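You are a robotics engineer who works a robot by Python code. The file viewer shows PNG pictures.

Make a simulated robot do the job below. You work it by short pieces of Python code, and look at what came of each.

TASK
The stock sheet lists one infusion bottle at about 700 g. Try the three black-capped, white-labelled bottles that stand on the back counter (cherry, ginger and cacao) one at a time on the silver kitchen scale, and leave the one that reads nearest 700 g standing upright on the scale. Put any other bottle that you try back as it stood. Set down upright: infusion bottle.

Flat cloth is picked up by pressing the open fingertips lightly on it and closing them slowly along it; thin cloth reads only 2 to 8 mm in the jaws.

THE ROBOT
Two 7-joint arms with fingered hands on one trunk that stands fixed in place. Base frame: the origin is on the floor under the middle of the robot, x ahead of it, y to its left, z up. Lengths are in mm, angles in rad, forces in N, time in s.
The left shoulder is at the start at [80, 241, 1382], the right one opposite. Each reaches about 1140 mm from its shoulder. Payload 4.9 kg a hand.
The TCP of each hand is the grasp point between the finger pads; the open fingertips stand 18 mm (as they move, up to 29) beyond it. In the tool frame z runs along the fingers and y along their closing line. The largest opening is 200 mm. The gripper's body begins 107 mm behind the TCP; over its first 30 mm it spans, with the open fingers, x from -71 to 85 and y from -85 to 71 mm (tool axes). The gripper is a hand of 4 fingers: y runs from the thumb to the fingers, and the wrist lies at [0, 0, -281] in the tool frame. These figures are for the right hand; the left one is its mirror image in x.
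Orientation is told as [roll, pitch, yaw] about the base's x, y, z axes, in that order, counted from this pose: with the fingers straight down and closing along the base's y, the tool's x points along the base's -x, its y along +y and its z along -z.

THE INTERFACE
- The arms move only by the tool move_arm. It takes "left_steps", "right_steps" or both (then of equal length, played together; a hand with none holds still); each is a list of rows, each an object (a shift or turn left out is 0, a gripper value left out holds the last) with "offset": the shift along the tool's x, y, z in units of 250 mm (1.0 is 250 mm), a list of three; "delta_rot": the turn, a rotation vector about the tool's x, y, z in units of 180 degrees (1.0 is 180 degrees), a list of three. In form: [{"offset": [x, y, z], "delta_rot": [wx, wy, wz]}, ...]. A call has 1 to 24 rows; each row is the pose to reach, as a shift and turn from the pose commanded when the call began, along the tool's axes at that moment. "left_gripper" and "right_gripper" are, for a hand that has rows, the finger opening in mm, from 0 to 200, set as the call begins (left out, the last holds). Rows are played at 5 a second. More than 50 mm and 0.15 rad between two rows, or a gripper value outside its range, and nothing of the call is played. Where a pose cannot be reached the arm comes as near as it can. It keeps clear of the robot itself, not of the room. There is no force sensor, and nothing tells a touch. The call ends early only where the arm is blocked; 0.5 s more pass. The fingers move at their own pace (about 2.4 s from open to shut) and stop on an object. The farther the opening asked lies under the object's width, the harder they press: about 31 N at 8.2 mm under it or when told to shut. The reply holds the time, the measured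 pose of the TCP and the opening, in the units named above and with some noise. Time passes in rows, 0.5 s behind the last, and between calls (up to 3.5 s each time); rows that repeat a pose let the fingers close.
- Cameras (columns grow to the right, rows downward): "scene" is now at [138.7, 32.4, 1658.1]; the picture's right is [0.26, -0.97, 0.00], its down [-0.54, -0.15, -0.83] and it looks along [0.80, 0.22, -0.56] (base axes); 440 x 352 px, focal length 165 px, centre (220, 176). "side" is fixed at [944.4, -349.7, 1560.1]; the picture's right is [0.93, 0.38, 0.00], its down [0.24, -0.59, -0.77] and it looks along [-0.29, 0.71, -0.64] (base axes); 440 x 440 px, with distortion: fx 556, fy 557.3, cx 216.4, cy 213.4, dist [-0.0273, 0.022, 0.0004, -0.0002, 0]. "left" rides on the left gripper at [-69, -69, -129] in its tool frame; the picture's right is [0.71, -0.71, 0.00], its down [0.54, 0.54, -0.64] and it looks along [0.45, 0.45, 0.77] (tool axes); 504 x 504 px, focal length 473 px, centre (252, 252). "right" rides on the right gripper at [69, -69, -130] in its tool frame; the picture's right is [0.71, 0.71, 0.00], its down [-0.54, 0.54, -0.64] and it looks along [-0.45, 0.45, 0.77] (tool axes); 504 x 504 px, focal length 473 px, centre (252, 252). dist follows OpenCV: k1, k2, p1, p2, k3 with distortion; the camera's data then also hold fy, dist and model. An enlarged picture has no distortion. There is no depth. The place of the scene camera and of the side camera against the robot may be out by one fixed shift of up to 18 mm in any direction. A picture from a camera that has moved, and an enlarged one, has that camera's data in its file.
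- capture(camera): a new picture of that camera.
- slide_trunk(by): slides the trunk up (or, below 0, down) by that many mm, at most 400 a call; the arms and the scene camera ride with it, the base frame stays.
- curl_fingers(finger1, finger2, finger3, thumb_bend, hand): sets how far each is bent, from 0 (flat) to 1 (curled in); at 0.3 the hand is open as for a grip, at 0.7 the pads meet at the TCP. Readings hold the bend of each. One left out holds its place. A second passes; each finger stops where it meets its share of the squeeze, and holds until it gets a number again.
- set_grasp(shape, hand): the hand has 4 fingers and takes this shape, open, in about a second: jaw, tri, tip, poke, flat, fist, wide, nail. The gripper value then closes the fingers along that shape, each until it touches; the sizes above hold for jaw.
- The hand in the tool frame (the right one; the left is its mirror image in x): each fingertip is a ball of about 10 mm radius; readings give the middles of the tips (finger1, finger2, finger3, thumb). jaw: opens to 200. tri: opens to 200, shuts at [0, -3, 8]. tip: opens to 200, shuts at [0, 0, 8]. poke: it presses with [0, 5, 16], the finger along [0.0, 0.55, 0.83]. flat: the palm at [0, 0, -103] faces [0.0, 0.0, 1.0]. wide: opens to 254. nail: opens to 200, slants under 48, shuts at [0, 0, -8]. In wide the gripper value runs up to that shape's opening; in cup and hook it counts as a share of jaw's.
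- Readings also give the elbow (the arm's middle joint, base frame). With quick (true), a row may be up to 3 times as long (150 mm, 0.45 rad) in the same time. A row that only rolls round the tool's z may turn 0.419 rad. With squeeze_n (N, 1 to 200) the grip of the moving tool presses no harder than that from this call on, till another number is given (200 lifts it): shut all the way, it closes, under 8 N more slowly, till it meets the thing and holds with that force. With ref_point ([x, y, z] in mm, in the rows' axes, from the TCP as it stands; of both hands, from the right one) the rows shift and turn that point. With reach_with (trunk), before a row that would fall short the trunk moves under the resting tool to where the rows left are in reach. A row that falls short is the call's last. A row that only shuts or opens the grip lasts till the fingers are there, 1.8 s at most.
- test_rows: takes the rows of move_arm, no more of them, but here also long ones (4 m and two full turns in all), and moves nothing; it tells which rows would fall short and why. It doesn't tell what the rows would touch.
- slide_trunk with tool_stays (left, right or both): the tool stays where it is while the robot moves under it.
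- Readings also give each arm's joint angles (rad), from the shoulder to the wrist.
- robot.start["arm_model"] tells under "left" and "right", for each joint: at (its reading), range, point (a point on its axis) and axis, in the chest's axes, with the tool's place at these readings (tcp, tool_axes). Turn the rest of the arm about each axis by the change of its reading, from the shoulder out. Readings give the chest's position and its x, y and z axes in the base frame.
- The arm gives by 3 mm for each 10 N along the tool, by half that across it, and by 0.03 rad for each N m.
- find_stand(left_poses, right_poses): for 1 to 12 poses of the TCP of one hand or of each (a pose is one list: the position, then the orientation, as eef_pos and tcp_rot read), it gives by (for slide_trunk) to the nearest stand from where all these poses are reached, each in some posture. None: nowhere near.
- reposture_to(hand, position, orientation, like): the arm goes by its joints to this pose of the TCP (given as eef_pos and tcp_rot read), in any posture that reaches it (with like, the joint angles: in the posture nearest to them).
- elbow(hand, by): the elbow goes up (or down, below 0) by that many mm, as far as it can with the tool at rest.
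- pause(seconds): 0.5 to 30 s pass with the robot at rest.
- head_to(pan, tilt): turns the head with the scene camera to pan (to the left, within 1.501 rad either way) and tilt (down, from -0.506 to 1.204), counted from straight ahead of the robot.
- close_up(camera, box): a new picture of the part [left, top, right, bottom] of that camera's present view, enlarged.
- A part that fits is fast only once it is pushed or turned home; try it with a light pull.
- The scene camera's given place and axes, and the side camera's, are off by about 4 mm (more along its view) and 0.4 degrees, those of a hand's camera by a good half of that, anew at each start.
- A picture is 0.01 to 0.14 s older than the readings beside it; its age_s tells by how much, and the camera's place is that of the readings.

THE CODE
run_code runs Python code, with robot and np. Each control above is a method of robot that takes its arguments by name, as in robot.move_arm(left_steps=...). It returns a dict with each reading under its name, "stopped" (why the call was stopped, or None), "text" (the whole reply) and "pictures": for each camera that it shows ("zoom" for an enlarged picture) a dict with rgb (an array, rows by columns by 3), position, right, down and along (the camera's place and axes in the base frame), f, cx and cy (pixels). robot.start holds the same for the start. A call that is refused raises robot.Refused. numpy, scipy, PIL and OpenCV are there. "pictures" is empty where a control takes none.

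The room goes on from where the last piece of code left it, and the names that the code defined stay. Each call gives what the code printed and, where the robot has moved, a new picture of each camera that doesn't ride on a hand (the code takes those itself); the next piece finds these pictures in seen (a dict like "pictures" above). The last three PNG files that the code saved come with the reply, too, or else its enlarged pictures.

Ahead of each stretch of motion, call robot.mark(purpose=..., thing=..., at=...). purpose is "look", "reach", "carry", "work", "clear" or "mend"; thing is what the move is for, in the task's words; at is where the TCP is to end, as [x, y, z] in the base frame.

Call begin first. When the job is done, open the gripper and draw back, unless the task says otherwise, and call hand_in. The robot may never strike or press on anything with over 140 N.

Request:
begin()

```text
The code runs in /workdir/runs/start0.
t: 0.0
left_eef_pos: [688.9, 433.9, 1202.7]
left_tcp_rot: [0.002, 0.0, 0.002]
left_opening: 199.7
left_shape: jaw
left_bend: [0.3, 0.3, 0.3, 0.3]
left_fingertips: [[-110.2, 0.1, 8.4], [0.0, 109.6, 8.0], [110.1, 0.0, 8.3], [0.0, -109.3, 8.3]]
left_joint angles: [1.103, 1.698, -1.461, 1.667, -1.438, 1.667, -0.995]
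left_elbow: [315.9, 615.3, 1442.4]
right_eef_pos: [664.8, -73.2, 1218.9]
right_tcp_rot: [-0.001, 0.001, 0.001]
right_opening: 199.9
right_shape: jaw
right_bend: [0.3, 0.3, 0.3, 0.3]
right_fingertips: [[109.1, 0.3, 8.3], [-0.1, 108.9, 8.3], [-109.0, 0.3, 8.4], [0.6, -109.8, 7.6]]
right_joint angles: [-1.084, 1.539, 1.274, 1.758, 1.552, 1.868, 0.899]
right_elbow: [321.3, 133.7, 1381.7]
trunk travel left (down, up): [-400.0, 440.0]
chest position: [6.3, 3.6, 1382.8]
chest axes: [[1.0, 0.0004, -0.0046], [-0.0004, 1.0, -0.003], [0.0046, 0.003, 1.0]]
head pan, tilt: [0.264, 0.585]
at 0 s; pictures: scene, side
```

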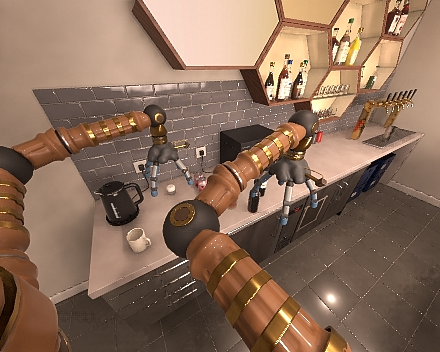

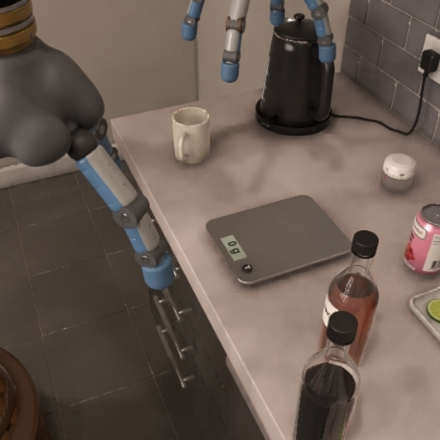

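```python
import json
from PIL import Image
def save(p,name,scale=1):
    im=Image.fromarray(np.asarray(p['rgb']).astype(np.uint8))
    if scale!=1: im=im.resize((im.width*scale,im.height*scale),Image.LANCZOS)
    im.save(name)
print({k:(v if k!='pictures' else {c:{kk:vv for kk,vv in p.items() if kk!='rgb'} for c,p in v.items()}) for k,v in robot.start.items()})
L0=robot.capture(camera='left')['pictures']['left']
R0=robot.capture(camera='right')['pictures']['right']
save(L0,'l.png',2);save(R0,'r.png',2)
z=robot.close_up(camera='scene',box=[170,130,330,258])['pictures']['zoom']
save(z,'z.png')
for p in (L0,R0,z): print({k:v for k,v in p.items() if k!='rgb'}, p['rgb'].shape)
```

```text
{'stopped': None, 'text': 't: 0.0\nleft_eef_pos: [688.9, 433.9, 1202.7]\nleft_tcp_rot: [0.002, 0.0, 0.002]\nleft_opening: 199.7\nleft_shape: jaw\nleft_bend: [0.3, 0.3, 0.3, 0.3]\nleft_fingertips: [[-110.2, 0.1, 8.4], [0.0, 109.6, 8.0], [110.1, 0.0, 8.3], [0.0, -109.3, 8.3]]\nleft_joint angles: [1.103, 1.698, -1.461, 1.667, -1.438, 1.667, -0.995]\nleft_elbow: [315.9, 615.3, 1442.4]\nright_eef_pos: [664.8, -73.2, 1218.9]\nright_tcp_rot: [-0.001, 0.001, 0.001]\nright_opening: 199.9\nright_shape: jaw\nright_bend: [0.3, 0.3, 0.3, 0.3]\nright_fingertips: [[109.1, 0.3, 8.3], [-0.1, 108.9, 8.3], [-109.0, 0.3, 8.4], [0.6, -109.8, 7.6]]\nright_joint angles: [-1.084, 1.539, 1.274, 1.758, 1.552, 1.868, 0.899]\nright_elbow: [321.3, 133.7, 1381.7]\ntrunk travel left (down, up): [-400.0, 440.0]\nchest position: [6.3, 3.6, 1382.8]\nchest axes: [[1.0, 0.0004, -0.0046], [-0.0004, 1.0, -0.003], [0.0046, 0.003, 1.0]]\nhead pan, tilt: [0.264, 0.585]', 't': 0.0, 'left_eef_pos': [688.9, 433.9, 1202.7], 'left_tcp_rot': [0.002, 0.0, 0.002], 'left_opening': 199.7, 'left_shape': 'jaw', 'left_bend': [0.3, 0.3, 0.3, 0.3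], 'left_fingertips': [[-110.2, 0.1, 8.4], [0.0, 109.6, 8.0], [110.1, 0.0, 8.3], [0.0, -109.3, 8.3]], 'left_joint angles': [1.103, 1.698, -1.461, 1.667, -1.438, 1.667, -0.995], 'left_elbow': [315.9, 615.3, 1442.4], 'right_eef_pos': [664.8, -73.2, 1218.9], 'right_tcp_rot': [-0.001, 0.001, 0.001], 'right_opening': 199.9, 'right_shape': 'jaw', 'right_bend': [0.3, 0.3, 0.3, 0.3], 'right_fingertips': [[109.1, 0.3, 8.3], [-0.1, 108.9, 8.3], [-109.0, 0.3, 8.4], [0.6, -109.8, 7.6]], 'right_joint angles': [-1.084, 1.539, 1.274, 1.758, 1.552, 1.868, 0.899], 'right_elbow': [321.3, 133.7, 1381.7], 'trunk travel left (down, up)': [-400.0, 440.0], 'chest position': [6.3, 3.6, 1382.8], 'chest axes': [[1.0, 0.0004, -0.0046], [-0.0004, 1.0, -0.003], [0.0046, 0.003, 1.0]], 'head pan, tilt': [0.264, 0.585], 'pictures': {'scene': {'position': array([ 138.7,   32.4, 1658.1]), 'right': array([ 0.2617, -0.9652,  0.0017]), 'down': array([-0.5369, -0.147 , -0.8307]), 'along': array([ 0.8021,  0.2165, -0.5566]), 'f': 164.6, 'cx': 220.0, 'cy': 176.0, 'age_s': 0.074}, 'right': {'position': array([ 596.1, -142.5, 1347.7]), 'right': array([-7.065e-01,  7.077e-01, -2.000e-04]), 'down': array([0.5432, 0.5424, 0.6409]), 'along': array([ 0.4538,  0.4527, -0.7677]), 'f': 473.0, 'cx': 252.0, 'cy': 252.0, 'age_s': 0.072}, 'left': {'position': array([ 758.2,  364. , 1333.3]), 'right': array([-0.7066, -0.7076,  0.0021]), 'down': array([-0.5408,  0.5418,  0.6434]), 'along': array([-0.4564,  0.4536, -0.7656]), 'f': 473.0, 'cx': 252.0, 'cy': 252.0, 'age_s': 0.08}, 'side': {'position': array([ 944.4, -349.7, 1560.1]), 'right': array([0.9258, 0.3779, 0.    ]), 'down': array([ 0.2428, -0.5948, -0.7663]), 'along': array([-0.2896,  0.7095, -0.6425]), 'f': 556.0, 'cx': 216.4, 'cy': 213.4, 'fy': 557.3, 'dist': array([-0.0273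,  0.022 ,  0.0004, -0.0002,  0.    ]), 'model': 'radial', 'age_s': 0.081}}, 'arm_model': {'left': {'at': [1.10357, 1.69768, -1.46032, 1.66592, -1.43763, 1.66609, -0.99466], 'range': [[-1.8675, 1.8675], [-1.15192, 2.16421], [-2.56563, 2.56563], [0.03491, 2.56563], [-2.86234, 2.86234], [-2.00713, 2.00713], [-3.00197, 3.00197]], 'point': [[73.2, 236.5, 111.5], [73.7, 236.8, 1.2], [133.6, 355.6, 18.8], [309.7, 613.7, 64.5], [441.7, 576.7, 83.4], [675.9, 424.4, 111.2], [676.5, 424.8, 41.2]], 'axis': [[-0.0046, -0.003, 1.0], [0.8929, -0.4503, 0.0027], [-0.4461, -0.8853, -0.1312], [0.1595, 0.0655, -0.985], [-0.8342, 0.5424, -0.099], [0.5443, 0.8388, 0.0091], [-0.0083, -0.0055, 1.0]], 'slides': [False, False, False, False, False, False, False], 'tcp': [678.2, 426.0, -169.5], 'tool_axes': [[-1.0, -0.0006, -0.0083], [-0.0006, 1.0, 0.0055], [0.0083, 0.0055, -1.0]]}, 'right': {'at': [-1.08367, 1.53886, 1.27374, 1.75755, 1.55125, 1.86715, 0.89954], 'range': [[-1.8675, 1.8675], [-1.15192, 2.16421], [-2.56563, 2.56563], [0.03491, 2.56563], [-2.86234, 2.86234], [-2.00713, 2.00713], [-3.00197, 3.00197]], 'point': [[73.2, -245.4, 110.1], [73.7, -245.0, -0.2], [136.5, -126.5, -3.9], [318.1, 131.8, -0.2], [442.2, 85.5, 40.0], [651.8, -81.9, 122.8], [652.3, -81.6, 52.8]], 'axis': [[0.0046, 0.003, -1.0], [0.8837, -0.4681, 0.0026], [0.468, 0.8833, -0.0271], [0.2487, -0.1611, -0.9551], [0.7464, -0.5965, 0.295], [0.622, 0.7829, 0.0094], [0.0082, 0.0054, -1.0]], 'slides': [False, False, False, False, False, False, False], 'tcp': [654.1, -80.4, -157.9], 'tool_axes': [[-1.0, 0.0002, -0.0082], [0.0001, 1.0, 0.0054], [0.0082, 0.0054, -1.0]]}}}
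{'position': array([ 758.2,  364. , 1333.3]), 'right': array([-0.7066, -0.7076,  0.0021]), 'down': array([-0.5408,  0.5418,  0.6434]), 'along': array([-0.4564,  0.4536, -0.7656]), 'f': 473.0, 'cx': 252.0, 'cy': 252.0, 'age_s': 0.08} (504, 504, 3)
{'position': array([ 596.1, -142.5, 1347.7]), 'right': array([-7.065e-01,  7.077e-01, -2.000e-04]), 'down': array([0.5432, 0.5424, 0.6409]), 'along': array([ 0.4538,  0.4527, -0.7677]), 'f': 473.0, 'cx': 252.0, 'cy': 252.0, 'age_s': 0.072} (504, 504, 3)
{'position': array([ 138.7,   32.4, 1658.1]), 'right': array([ 0.2617, -0.9652,  0.0017]), 'down': array([-0.5369, -0.147 , -0.8307]), 'along': array([ 0.8021,  0.2165, -0.5566]), 'f': 452.7, 'cx': 137.5, 'cy': 126.5, 'age_s': 0.074} (352, 440, 3)
at 0 s; pictures: l.png, r.png, z.png
```

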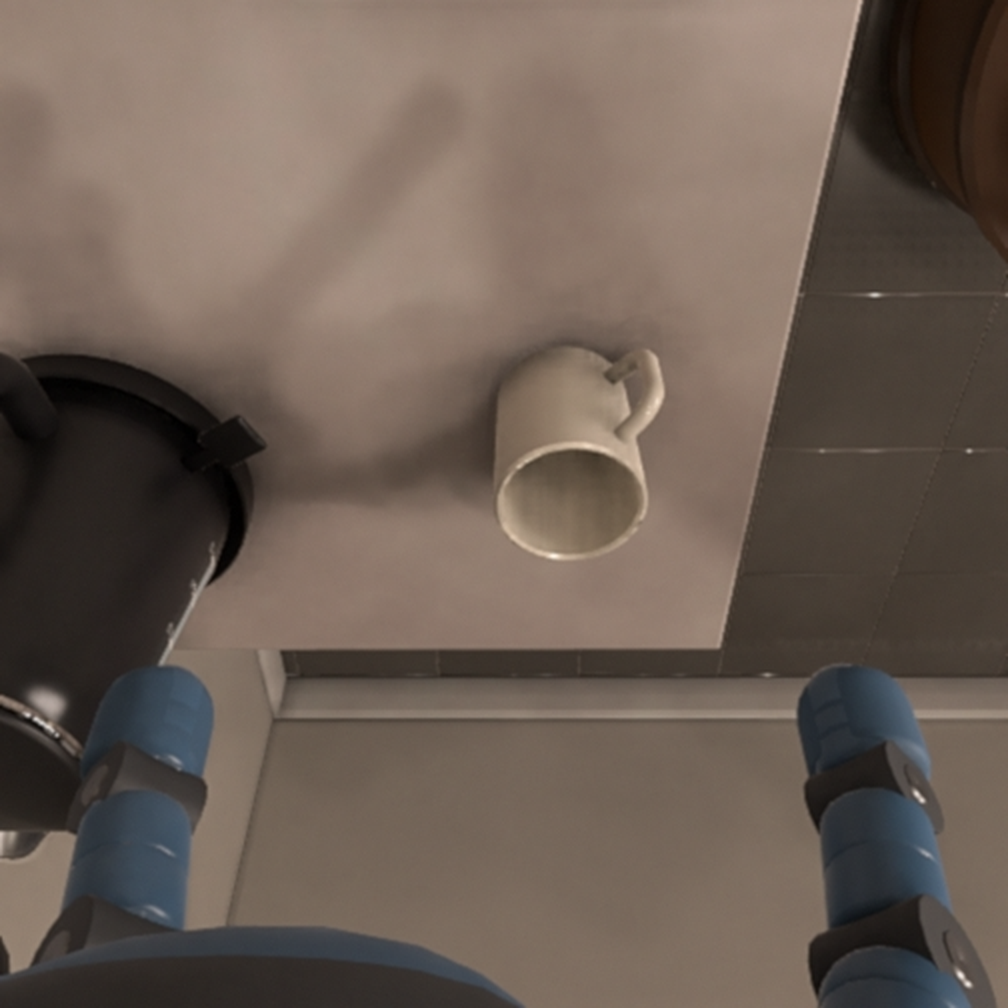

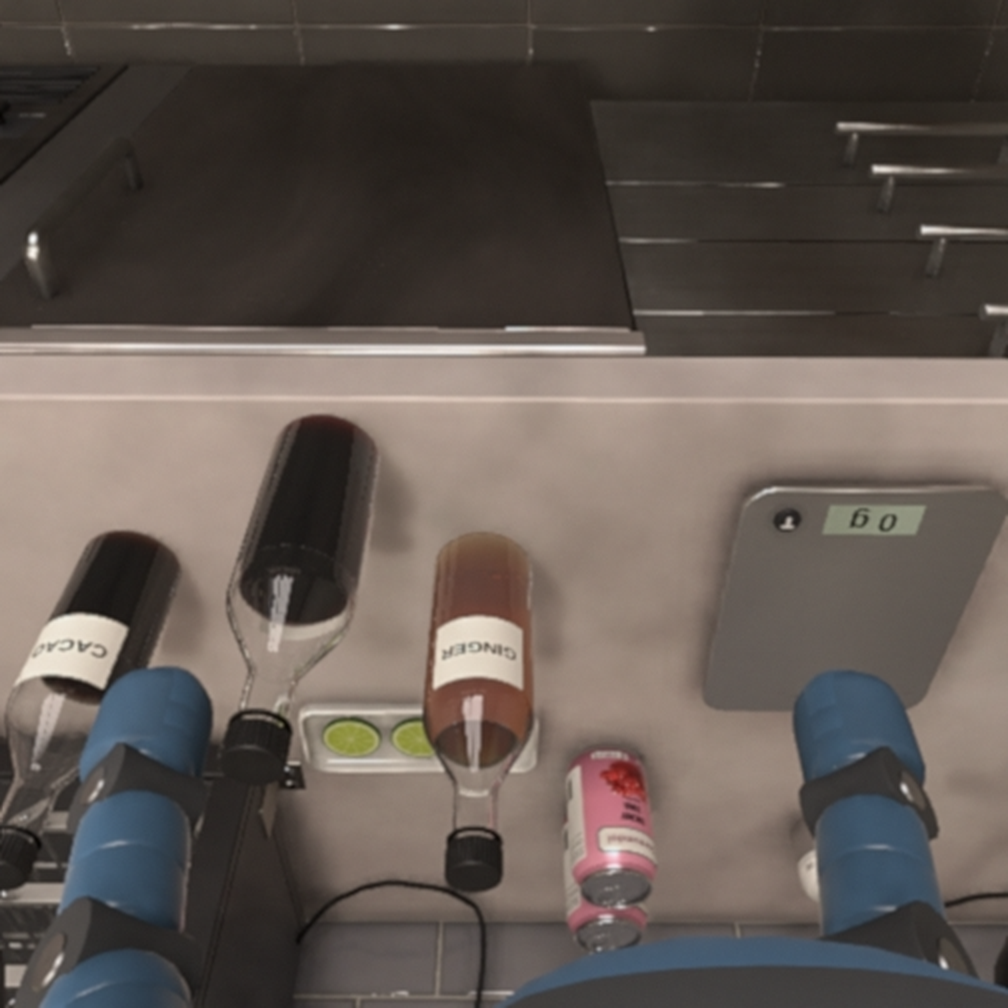

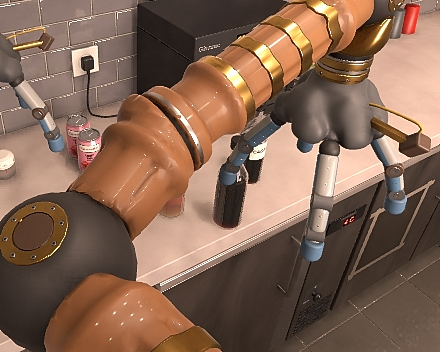

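```python
S0=robot.capture(camera='side')['pictures']['side']
save(S0,'s.png',2)
zs=robot.close_up(camera='side',box=[220,220,440,440])['pictures']['zoom']
save(zs,'zs.png',2)
zr=robot.close_up(camera='right',box=[0,180,290,470])['pictures']['zoom']
save(zr,'zr.png',2)
for p in (zs,zr): print({k:v for k,v in p.items() if k!='rgb'}, p['rgb'].shape)
```

```text
{'position': array([ 944.4, -349.7, 1560.1]), 'right': array([0.9258, 0.3779, 0.    ]), 'down': array([ 0.2428, -0.5948, -0.7663]), 'along': array([-0.2896,  0.7095, -0.6425]), 'f': 1104.2, 'cx': -7.2, 'cy': -12.5, 'age_s': 0.081} (440, 440, 3)
{'position': array([ 596.1, -142.5, 1347.7]), 'right': array([-7.065e-01,  7.077e-01, -2.000e-04]), 'down': array([0.5432, 0.5424, 0.6409]), 'along': array([ 0.4538,  0.4527, -0.7677]), 'f': 822.0, 'cx': 438.0, 'cy': 125.1, 'age_s': 0.072} (504, 504, 3)
at 0 s; pictures: s.png, zs.png, zr.png
```

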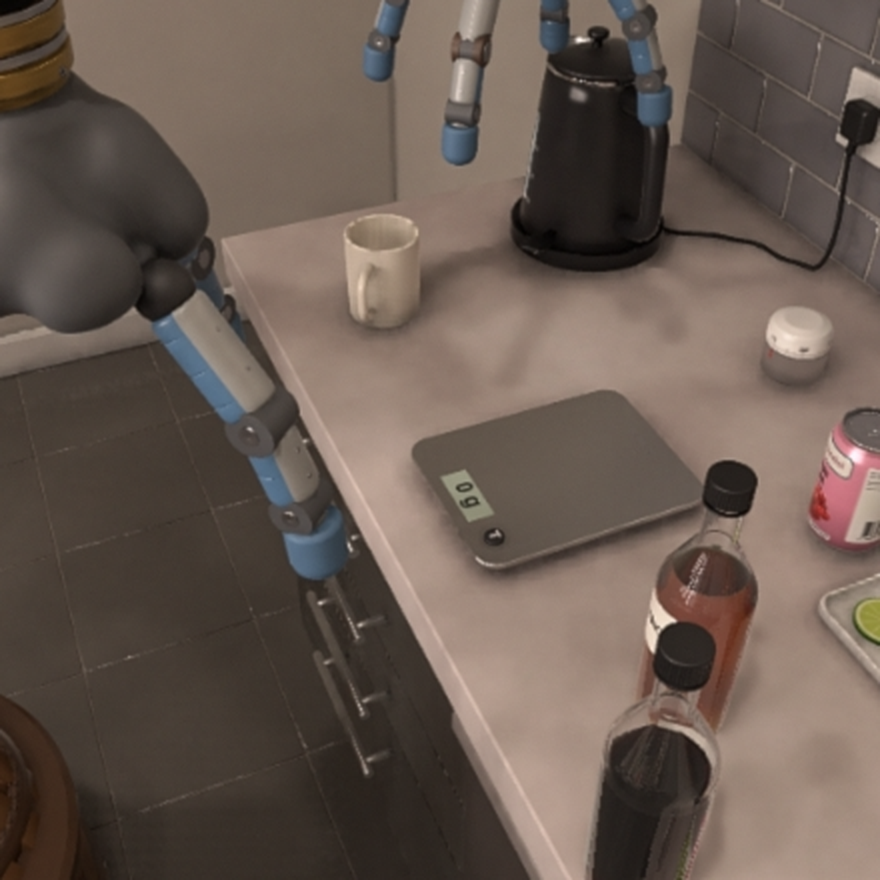

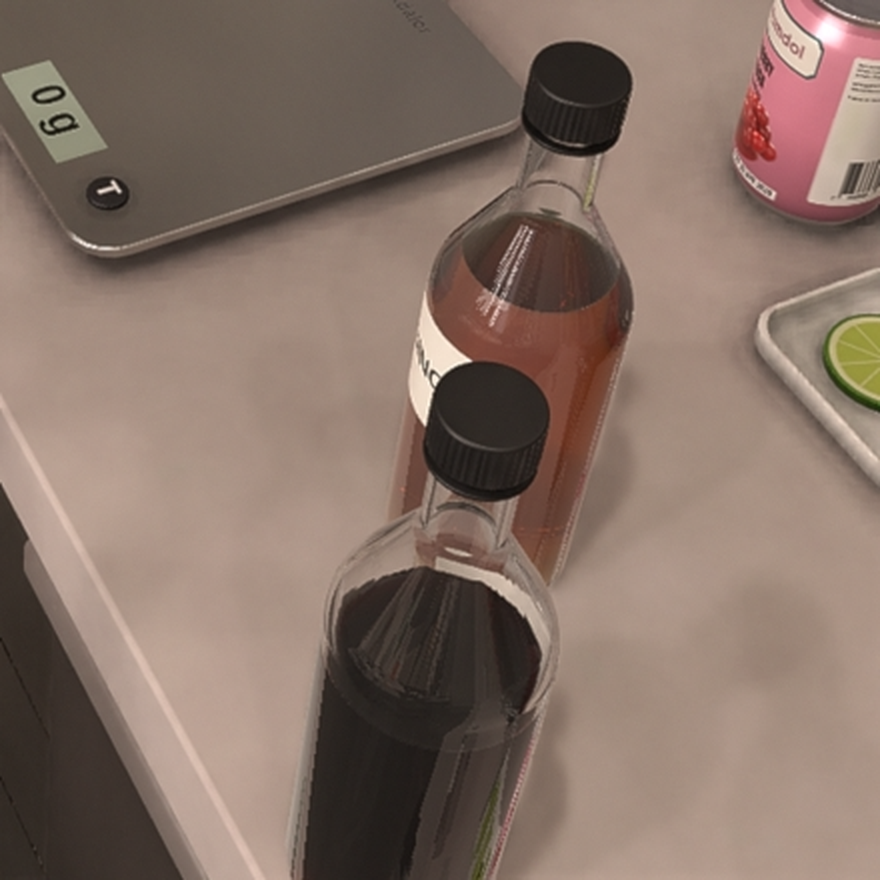

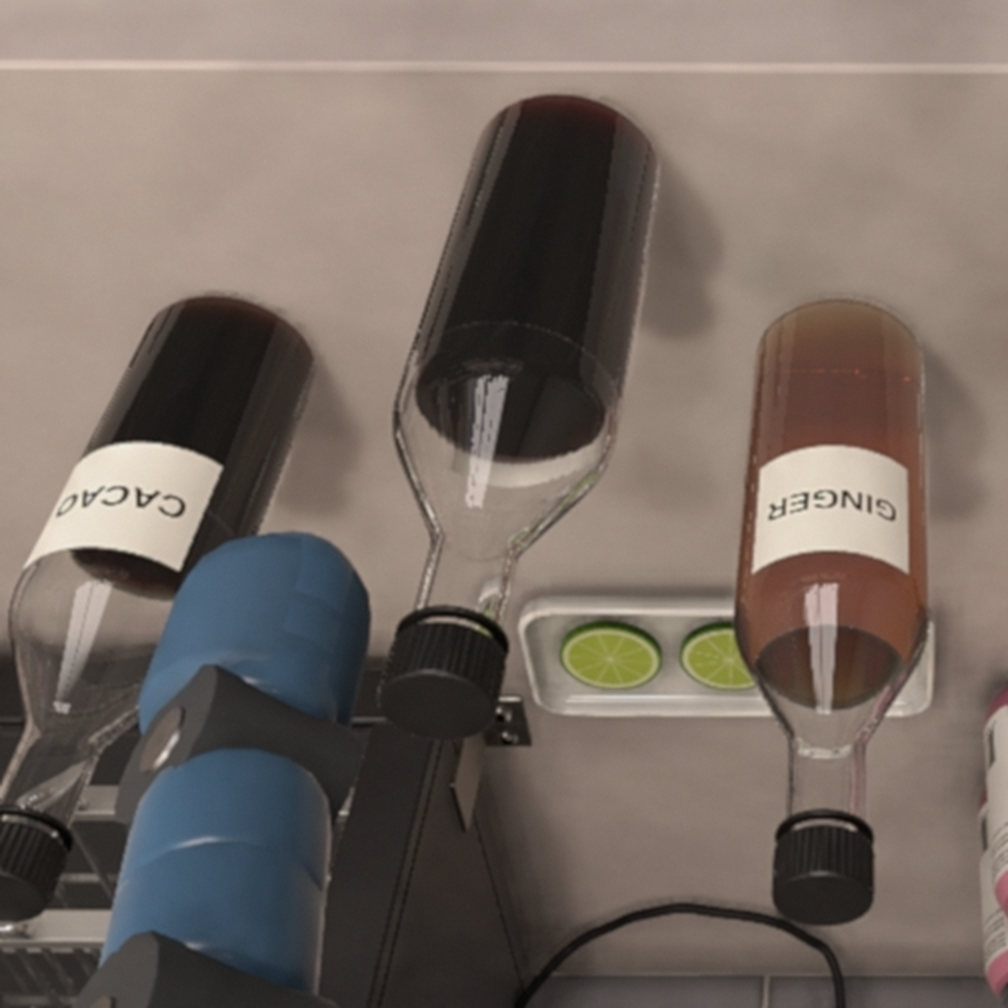

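```python
import cv2
from scipy.spatial.transform import Rotation as Rot
from scipy.optimize import least_squares
np.set_printoptions(precision=1,suppress=True)
def ray(p,u,v,s=1):
    u=u/s; v=v/s
    fy=p.get('fy',p['f'])
    if 'dist' in p:
        K=np.array([[p['f'],0,p['cx']],[0,fy,p['cy']],[0,0,1]])
        x,y=cv2.undistortPoints(np.array([[[u,v]]],float),K,np.array(p['dist']))[0,0]
    else:
        x=(u-p['cx'])/p['f']; y=(v-p['cy'])/fy
    d=x*np.array(p['right'])+y*np.array(p['down'])+np.array(p['along'])
    return np.array(p['position'],float), d/np.linalg.norm(d)
def proj(p,X,s=1):
    d=np.atleast_2d(X)-np.array(p['position'])
    x=d@np.array(p['right']);y=d@np.array(p['down']);z=d@np.array(p['along'])
    x=x/z;y=y/z
    if 'dist' in p:
        k1,k2,p1,p2,k3=p['dist'];r2=x*x+y*y;k=1+k1*r2+k2*r2*r2
        x,y=x*k+2*p1*x*y+p2*(r2+2*x*x), y*k+p1*(r2+2*y*y)+2*p2*x*y
    return np.squeeze(np.stack([x*p['f']+p['cx'],y*p.get('fy',p['f'])+p['cy']],-1))*s
def tri(*rs):
    A=np.zeros((3,3));b=np.zeros(3)
    for o,d in rs:
        M=np.eye(3)-np.outer(d,d);A+=M;b+=M@o
    X=np.linalg.solve(A,b)
    return X,[round(float(np.linalg.norm(np.cross(X-o,d))),1) for o,d in rs]
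def onz(r,z):
    o,d=r; return o+d*(z-o[2])/d[2]
print('T',tri(ray(R0,788,520,2),ray(S0,494,537,2)))
print('ginger',tri(ray(zr,823,890,2),ray(zs,580,72,2)))
print('cherry',tri(ray(zr,440,704,2),ray(zs,490,398,2)))
print('mug',tri(ray(L0,572,500,2),ray(S0,381,233,2)))
print('corner',tri(ray(L0,720,648,2),ray(S0,223,239,2)))
R_0=np.diag([-1.,1,-1])
def Rtool(rpy): return Rot.from_euler('xyz',rpy).as_matrix()@R_0
st=robot.start
for h in ('left','right'):
    Rm=Rtool(st[h+'_tcp_rot'])
    for t in st[h+'_fingertips']:
        X=np.array(st[h+'_eef_pos'])+Rm@np.array(t)
        print(h,X,proj(S0,X,2),proj(R0 if h=='right' else L0,X,2),proj(z,X))
```

```text
T (array([746.8, 264.9, 896.6]), [4.1, 4.1])
ginger (array([ 924.8,  168.4, 1105. ]), [6.7, 6.7])
cherry (array([ 925.8,   34.7, 1105.9]), [6.1, 6.1])
mug (array([525. , 546.4, 984.9]), [3.5, 3.5])
corner (array([285.2, 616.1, 886.7]), [3.0, 3.0])
left [ 799.1  434.2 1194.3] [648.  131.8] [-119.9  -77.3] [ 25.8 111.8]
left [ 688.7  543.5 1194.9] [551.3  57.3] [166.4 701.8] [-58.3 134.5]
left [ 578.8  433.7 1194.4] [380.3  86.5] [836.  699.4] [-39.5 184.8]
left [ 689.1  324.6 1194.2] [458.8 168.7] [1105.3  -74.5] [ 55.1 154.3]
right [ 555.7  -73.  1210.7] [-96.9 445.2] [1125.8  -72.3] [307.2 258.3]
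right [ 664.8   35.7 1210.5] [215.6 370.6] [842.1 704.5] [227.6 186.4]
right [ 773.8  -72.8 1210.4] [306.9 573.2] [172.8 705.4] [301.8 155. ]
right [ 664.3 -183.  1211.4] [-80.1 688.9] [-115.9  -79.1] [387.7 214. ]
at 0 s; pictures: none, as the robot has not moved
```

```python
za=robot.close_up(camera='side',box=[195,180,365,350])['pictures']['zoom']; save(za,'za.png',2)
zb=robot.close_up(camera='right',box=[334,215,504,385])['pictures']['zoom']; save(zb,'zb.png',2)
zc=robot.close_up(camera='scene',box=[225,160,285,220])['pictures']['zoom']; save(zc,'zc.png',2)
```

```text
at 0 s; pictures: za.png, zb.png, zc.png
```

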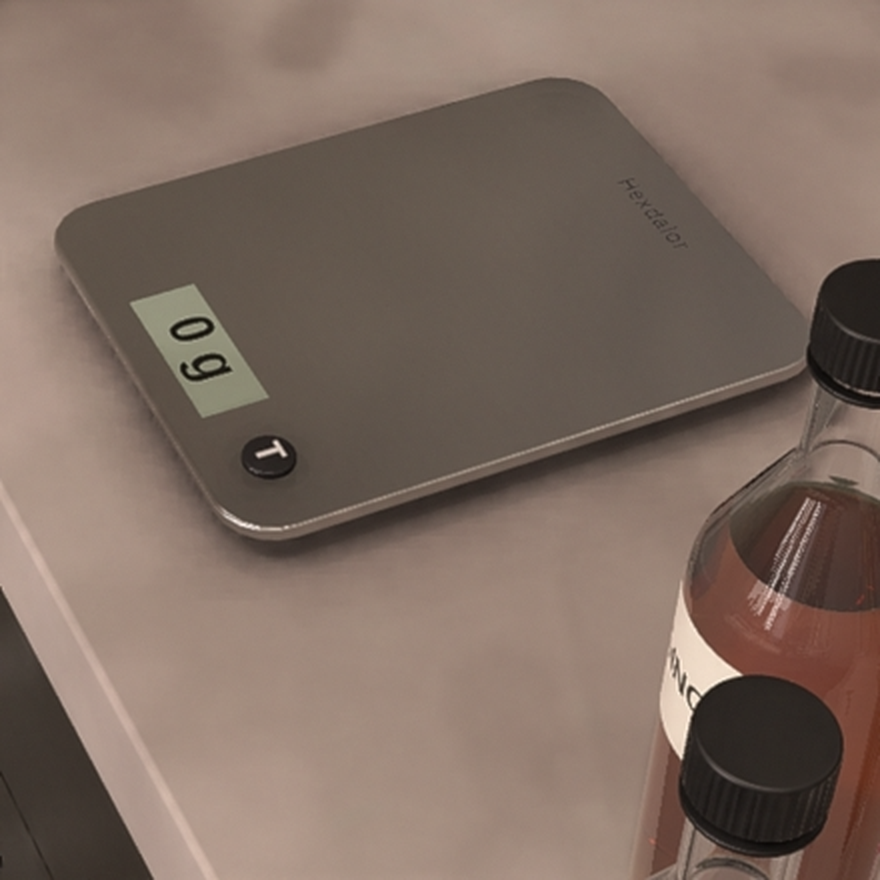

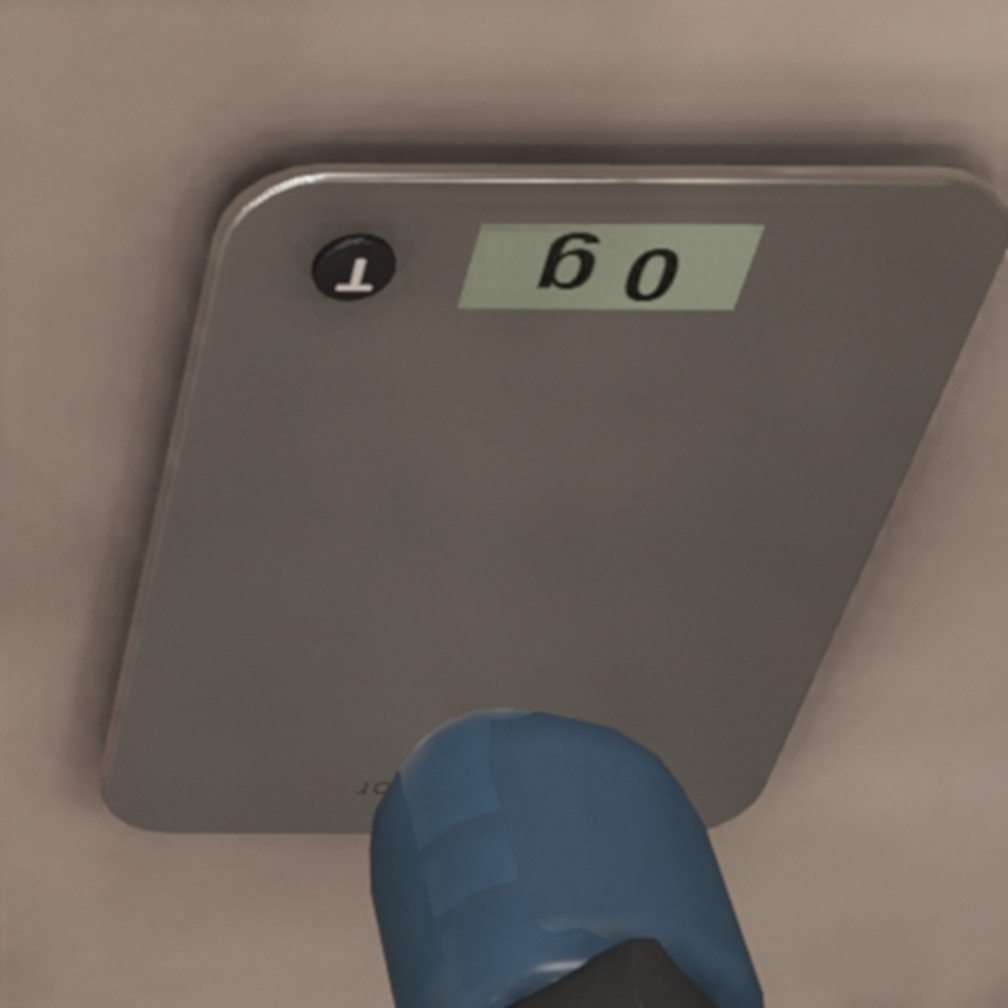

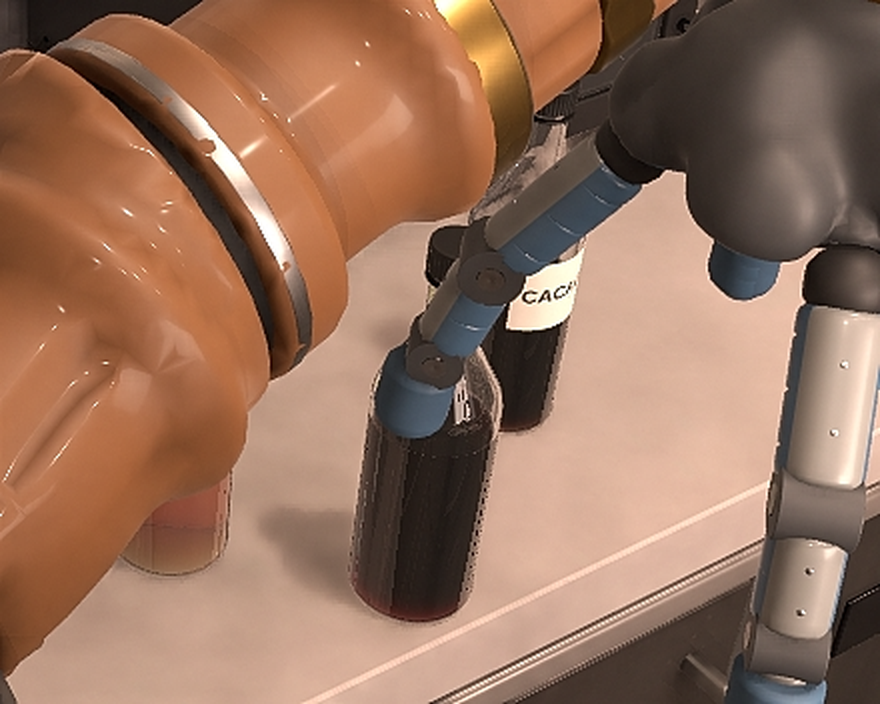

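```python
M=[((zb,482,224),(za,202,417)),((zb,765,225),(za,130,302)),((zb,733,310),(za,193,284)),((zb,457,309),(za,270,399)),
((zb,353,269),(za,270,455)),((zr,823,892),(zs,580,72)),((zr,440,704),(zs,490,398)),((L0,572,500),(S0,381,233)),((L0,720,648),(S0,223,239))]
tips=[([799.1,434.2,1194.3],(654,107)),([688.7,543.5,1194.9],(553,38)),([578.8,433.7,1194.4],(378,65)),([689.1,324.6,1194.2],(460,148)),([773.8,-72.8,1210.4],(316,552))]
def adj(p,q):
    p=dict(p);Rr=Rot.from_rotvec(q[3:6]).as_matrix()
    p['position']=np.array(p['position'])+q[:3]
    for k in('right','down','along'):p[k]=Rr@np.array(p[k])
    return p
def res(q):
    r=[]
    for a,b in M:
        o1,d1=ray(a[0],a[1],a[2],2);o2,d2=ray(adj(b[0],q),b[1],b[2],2)
        n=np.cross(d1,d2);n/=np.linalg.norm(n);r.append((o1-o2)@n/1.5)
    for X,uv in tips:
        r+=list((proj(adj(S0,q),X,2)-uv)/4)
    r+=list(q[:3]/12)+list(q[3:]/0.005)
    return np.array(r)
sol=least_squares(res,np.zeros(6),x_scale=[1,1,1,.001,.001,.001]);qs=sol.x
print(qs[:3],np.degrees(qs[3:]),res(qs))
for a,b in M: print(tri(ray(a[0],a[1],a[2],2),ray(adj(b[0],qs),b[1],b[2],2)))
```

```text
[ -6.5   2.2 -22.3] [ 0.2  0.4 -0.4] [ 0.2  0.2  0.6  0.7 -0.1 -0.2 -0.7  0.8 -1.1 -0.   1.1  0.2  0.4  0.6
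  1.   0.5  0.2 -0.8 -0.1 -0.5  0.2 -1.9  0.7  1.3 -1.4]
(array([720. , 267.7, 896.9]), [0.1, 0.1])
(array([678.4, 310.9, 895.8]), [0.1, 0.1])
(array([695.1, 326.3, 896.9]), [0.4, 0.4])
(array([737.1, 284.6, 896.2]), [0.5, 0.5])
(array([746. , 258.5, 897.8]), [0.1, 0.1])
(array([ 919.6,  159. , 1104.7]), [0.1, 0.1])
(array([ 920.4,   27.9, 1105.9]), [0.5, 0.5])
(array([518.6, 553.6, 969.8]), [0.6, 0.6])
(array([283.7, 618.1, 879.9]), [0.8, 0.8])
at 0 s; pictures: none, as the robot has not moved
```

```python
zd=robot.close_up(camera='right',box=[0,380,110,490])['pictures']['zoom']; save(zd,'zd.png',2)
for zc_ in (875,880,885):
    print(zc_,'base fronts',onz(ray(zr,838,299,2),zc_),onz(ray(zr,565,94,2),zc_),onz(ray(zr,222,295,2),zc_))
def prof(p,c,u,v,s=2):
    o,d=ray(p,u,v,s); t=((np.array(c)-o[:2])@d[:2])/(d[:2]@d[:2]); X=o+d*t
    return round(float(np.linalg.norm(X[:2]-c)),1), round(float(X[2]),1)
G=np.array([919.6,159.]);C=np.array([920.4,27.9])
for a,b in [((757,350),(923,350)),((745,520),(929,520)),((736,620),(930,620)),((790,745),(866,745)),((787,810),(866,810)),((774,860),(875,860))]:
    print('G',prof(zr,G,*a),prof(zr,G,*b))
for a,b in [((478,150),(659,165)),((394,410),(620,440)),((431,545),(521,555)),((418,600),(508,608)),((383,685),(503,695))]:
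    print('C',prof(zr,C,*a),prof(zr,C,*b))
print('scale',[onz(ray(zb,u,v,2),896.5) for u,v in [(232,182),(1020,184),(745,830),(98,831)]])
print('edge',[onz(ray(R0,u,v,2),880) for u,v in [(0,397),(500,399),(1000,402)]])
print('cacao cap',onz(ray(zr,12,888,2),1105))
print('tray',[onz(ray(R0,u,v,2),890) for u,v in [(300,712),(540,712),(536,770),(310,770)]])
print('can',onz(ray(R0,615,888,2),995),onz(ray(R0,610,933,2),995))
print('oven',onz(ray(R0,290,778,2),880))
from PIL import ImageDraw
def overlay(p,name,circs,s=2):
    im=Image.fromarray(p['rgb']).resize((p['rgb'].shape[1]*s,p['rgb'].shape[0]*s),Image.LANCZOS);d=ImageDraw.Draw(im)
    for c,r in circs:
        a=np.linspace(0,2*np.pi,60);P=np.array(c)+np.stack([r*np.cos(a),r*np.sin(a),0*a],1)
        d.line([tuple(x) for x in proj(p,P,s)],fill=(0,255,0),width=1)
    im.save(name)
circ=[]
for c in (G,C):
    for zz,r in[(880,32),(1030,32),(1065,14),(1088,16),(1105,16)]:circ.append(([*c,zz],r))
overlay(zr,'o1.png',circ);overlay(zc,'o2.png',circ)
```

```text
875 base fronts [903.1 143.2 875. ] [901.8  10.  875. ] [1068.5  -25.3  875. ]
880 base fronts [899.9 140.1 880. ] [898.6   8.4 880. ] [1063.5  -26.6  880. ]
885 base fronts [896.6 137.1 885. ] [895.3   6.8 885. ] [1058.5  -27.8  885. ]
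G (31.3, 882.8) (33.4, 880.7)
G (30.7, 968.7) (33.6, 967.1)
G (31.0, 1011.5) (32.9, 1010.0)
G (11.4, 1056.8) (12.0, 1056.3)
G (11.4, 1079.0) (12.1, 1078.5)
G (14.5, 1095.2) (14.8, 1094.7)
C (31.6, 888.9) (30.8, 872.8)
C (32.3, 1014.9) (33.0, 1008.5)
C (12.5, 1057.8) (11.5, 1055.3)
C (12.1, 1076.2) (11.1, 1073.4)
C (15.0, 1103.3) (14.4, 1100.1)
scale [array([750.5, 221.8, 896.5]), array([635.3, 337.8, 896.5]), array([784.2, 490.6, 896.5]), array([901.5, 373.7, 896.5])]
edge [array([1024.1, -134.5,  880. ]), array([817.2,  74.7, 880. ]), array([610. , 285.2, 880. ])]
cacao cap [1080.5   -6.3 1105. ]
tray [array([1126. ,  163.7,  890. ]), array([995.1, 294.8, 890. ]), array([1050. ,  347.7,  890. ]), array([1181.6,  216. ,  890. ])]
can [1007.1  382.8  995. ] [1055.2  432.6  995. ]
oven [1215.6  218.9  880. ]
at 0 s; pictures: zd.png, o1.png, o2.png
```

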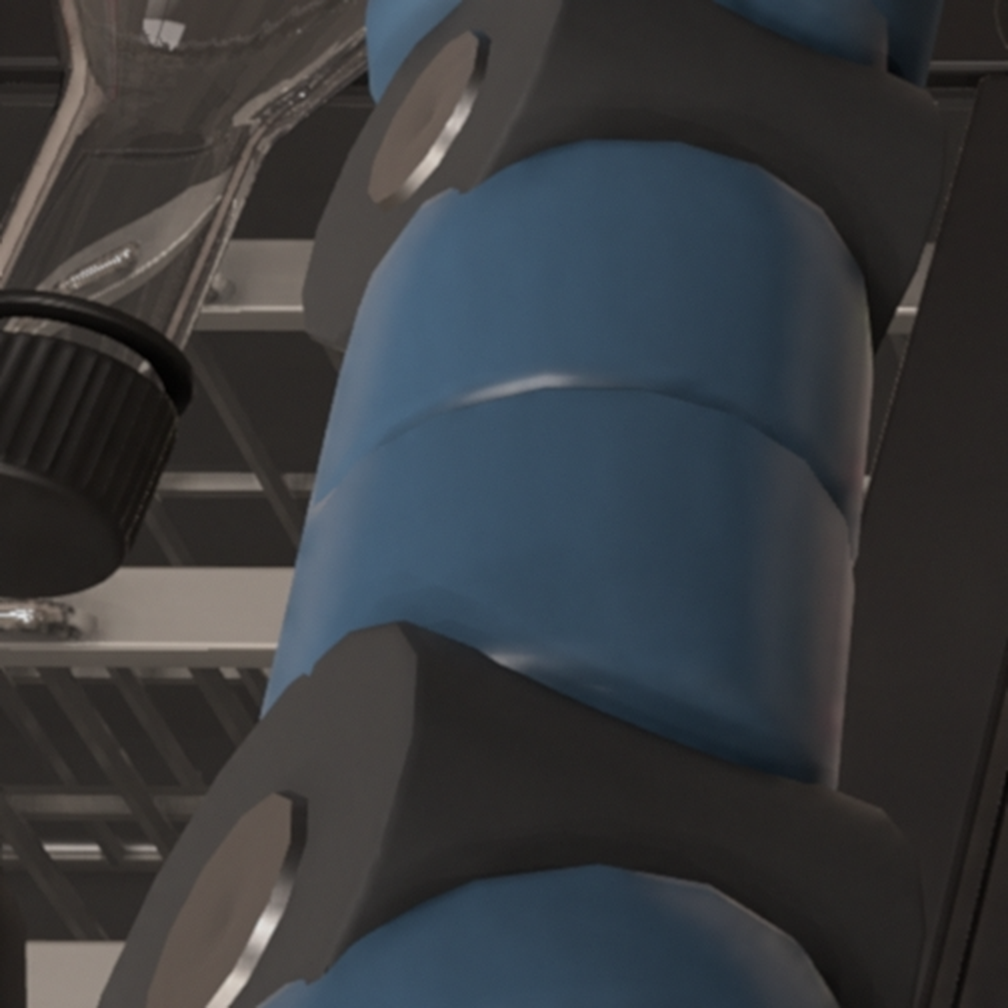

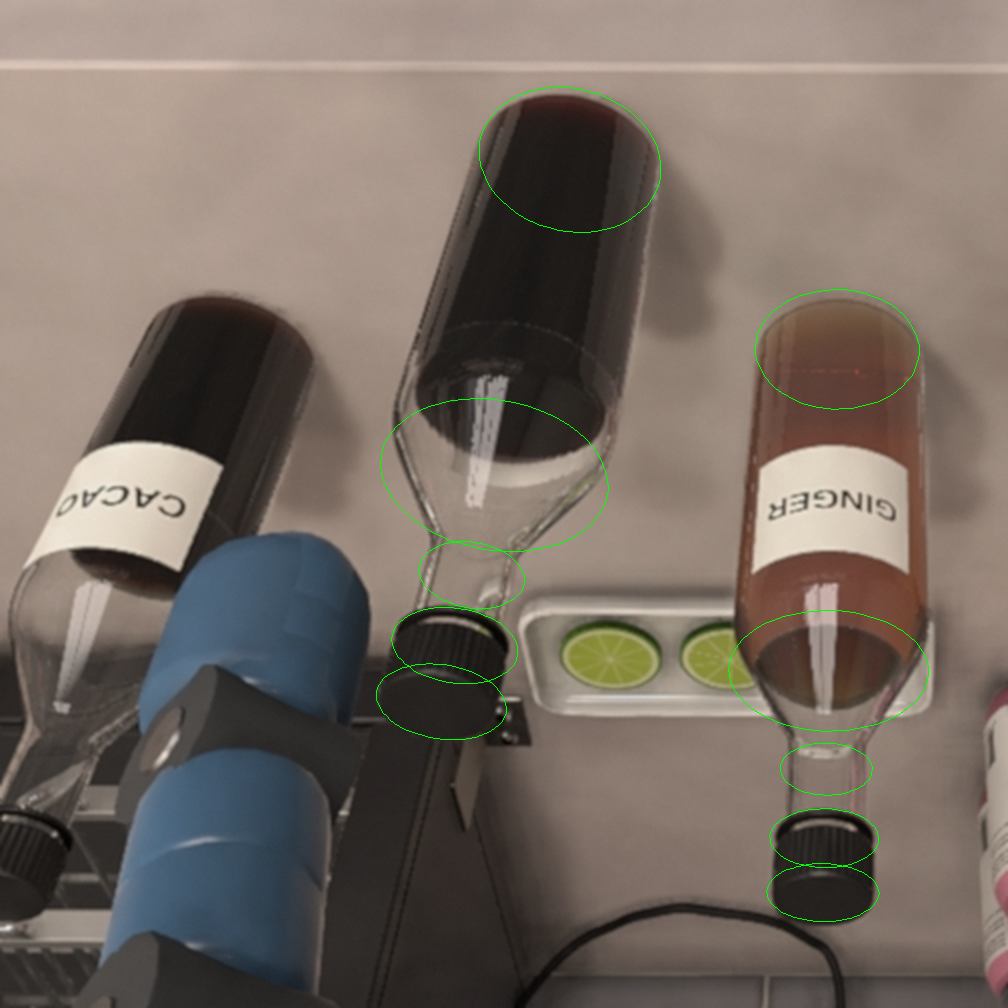

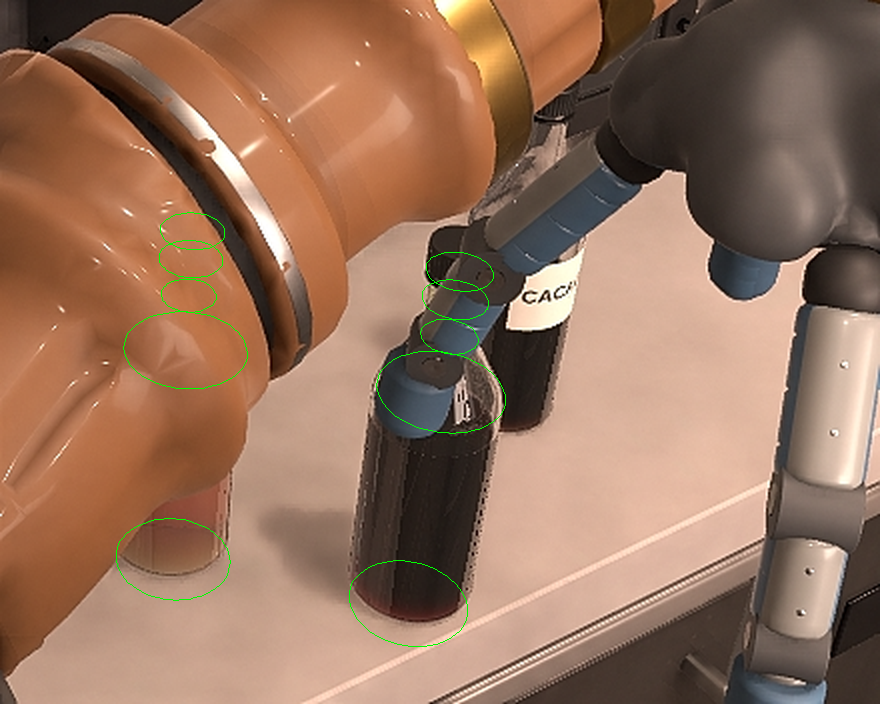

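```python
np.set_printoptions(precision=2,suppress=True,linewidth=150)
AM=robot.start['arm_model']
def fk(h,q,chest,Rc=np.eye(3)):
    m=AM[h];Rr=np.eye(3);t=np.zeros(3);pts=[]
    for i in range(7):
        a=np.array(m['axis'][i]);a/=np.linalg.norm(a);p=np.array(m['point'][i])
        pts.append(Rc@(Rr@p+t)+chest)
        Ri=Rot.from_rotvec(a*(q[i]-m['at'][i])).as_matrix()
        t=Rr@(p-Ri@p)+t;Rr=Rr@Ri
    return Rc@(Rr@np.array(m['tcp'])+t)+chest, Rc@Rr@np.array(m['tool_axes']).T, np.array(pts)
CH=np.array(st['chest position']);RC=np.array(st['chest axes']).T
print(fk('right',AM['right']['at'],CH,RC))
def Rside(psi,pitch=10):
    psi=np.radians(psi);p=np.radians(pitch)
    zt=np.array([np.cos(psi)*np.cos(p),np.sin(psi)*np.cos(p),-np.sin(p)])
    r=np.array([np.sin(psi),-np.cos(psi),0]) # camera side (x-y)/sqrt2
    w=np.cross(zt,r) # (x+y)/sqrt2
    return np.stack([(r+w)/2**.5,(w-r)/2**.5,zt],1)
def rpy(Rm): return Rot.from_matrix(Rm@R_0.T).as_euler('xyz')
def ik(h,P,Rm,q0,chest,w=0.02):
    rg=np.array(AM[h]['range'])
    def f(q):
        p,Rr,_=fk(h,q,chest,RC)
        return np.r_[(p-P)/100,Rot.from_matrix(Rr@Rm.T).as_rotvec()*3,w*(q-q0)]
    s=least_squares(f,np.clip(q0,rg[:,0]+.031,rg[:,1]-.031),bounds=(rg[:,0]+.03,rg[:,1]-.03))
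    return s.x,np.linalg.norm(s.fun[:3])*100,np.linalg.norm(s.fun[3:6])/3
K=np.array([1083,-7.]);SC=np.array([778.5,367])
poses={'cherry':([*C,967],Rside(15)),'ginger':([*G,967],Rside(10)),'cacao':([*K,967],Rside(40)),'scale':([*SC,984],Rside(15))}
print(np.linalg.det(Rside(15)),Rside(15))
print(robot.find_stand(right_poses=[[*map(float,p),*map(float,rpy(Rm))] for p,Rm in poses.values()])['text'])
for dz in(0,-150,-250):
    for k,(p,Rm) in poses.items():
        q,e,er=ik('right',np.array(p),Rm,np.array(AM['right']['at']),CH+[0,0,dz])
        print(dz,k,q,round(e,1),round(er,3),fk('right',q,CH+[0,0,dz],RC)[2][3])
print('wall',onz(ray(L0,500,678,2),0),'kettle',onz(ray(adj(S0,qs),588,232,2),885),'backwall',onz(ray(R0,400,923,2),880))
```

```text
(array([ 659.71,  -77.01, 1222.13]), array([[-1., -0.,  0.],
       [-0.,  1.,  0.],
       [-0.,  0., -1.]]), array([[  80.1 , -241.44, 1493.3 ],
       [  80.1 , -241.37, 1383.  ],
       [ 142.83, -122.86, 1378.65],
       [ 324.35,  135.53, 1380.74],
       [ 448.65,   89.4 , 1420.51],
       [ 658.7 ,  -77.67, 1502.85],
       [ 658.88,  -77.58, 1432.84]]))
0.9999999999999998 [[ 0.06 -0.3   0.95]
 [-0.71  0.65  0.25]
 [-0.7  -0.7  -0.17]]
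by: -300.0
0 cherry [-0.1   0.37 -0.32  1.41  2.83  0.39  1.21] 0.1 0.001 [ 274.32 -208.32  979.37]
0 ginger [-1.04  0.63  0.87  1.17  2.31  0.23  1.15] 0.0 0.0 [ 251.5   -11.45 1037.35]
0 cacao [-0.16  1.2   2.26  0.2   2.83  0.73 -1.33] 7.7 0.014 [ 486.93 -210.04 1195.19]
0 scale [-1.35  0.69  0.89  1.12  1.63  0.38  1.8 ] 0.0 0.0 [ 177.02   50.92 1056.07]
-150 cherry [ 0.49  0.88 -1.38  1.64  2.83  0.83  1.95] 3.2 0.032 [ 406.35 -370.85  952.69]
-150 ginger [-1.08  0.71  0.84  1.44  2.6   0.51  0.79] 0.0 0.0 [255.87  19.93 912.78]
-150 cacao [-0.41  1.51  2.16  0.82  2.83  1.01 -1.22] 0.0 0.0 [ 502.71  -97.01 1184.9 ]
-150 scale [-1.44  0.83  0.97  1.38  2.07  0.49  1.17] 0.0 0.0 [157.27  96.78 947.68]
-250 cherry [-0.41  0.55  0.02  1.72  2.83  0.88  1.  ] 10.7 0.106 [ 326.72 -134.61  773.12]
-250 ginger [-1.1   0.84  0.86  1.53  2.61  0.66  0.64] 0.0 0.0 [268.79  56.57 854.9 ]
-250 cacao [-0.49  1.6   1.98  0.96  2.83  1.08 -1.05] 0.0 0.0 [ 492.09  -62.46 1131.55]
-250 scale [-1.43  0.92  0.9   1.46  2.16  0.63  0.98] 0.0 0.0 [165.38 122.09 883.34]
wall [-380.68 1509.81    0.  ] kettle [679.12 778.93 885.  ] backwall [1342.45  452.15  880.  ]
at 0 s; pictures: scene, side
```

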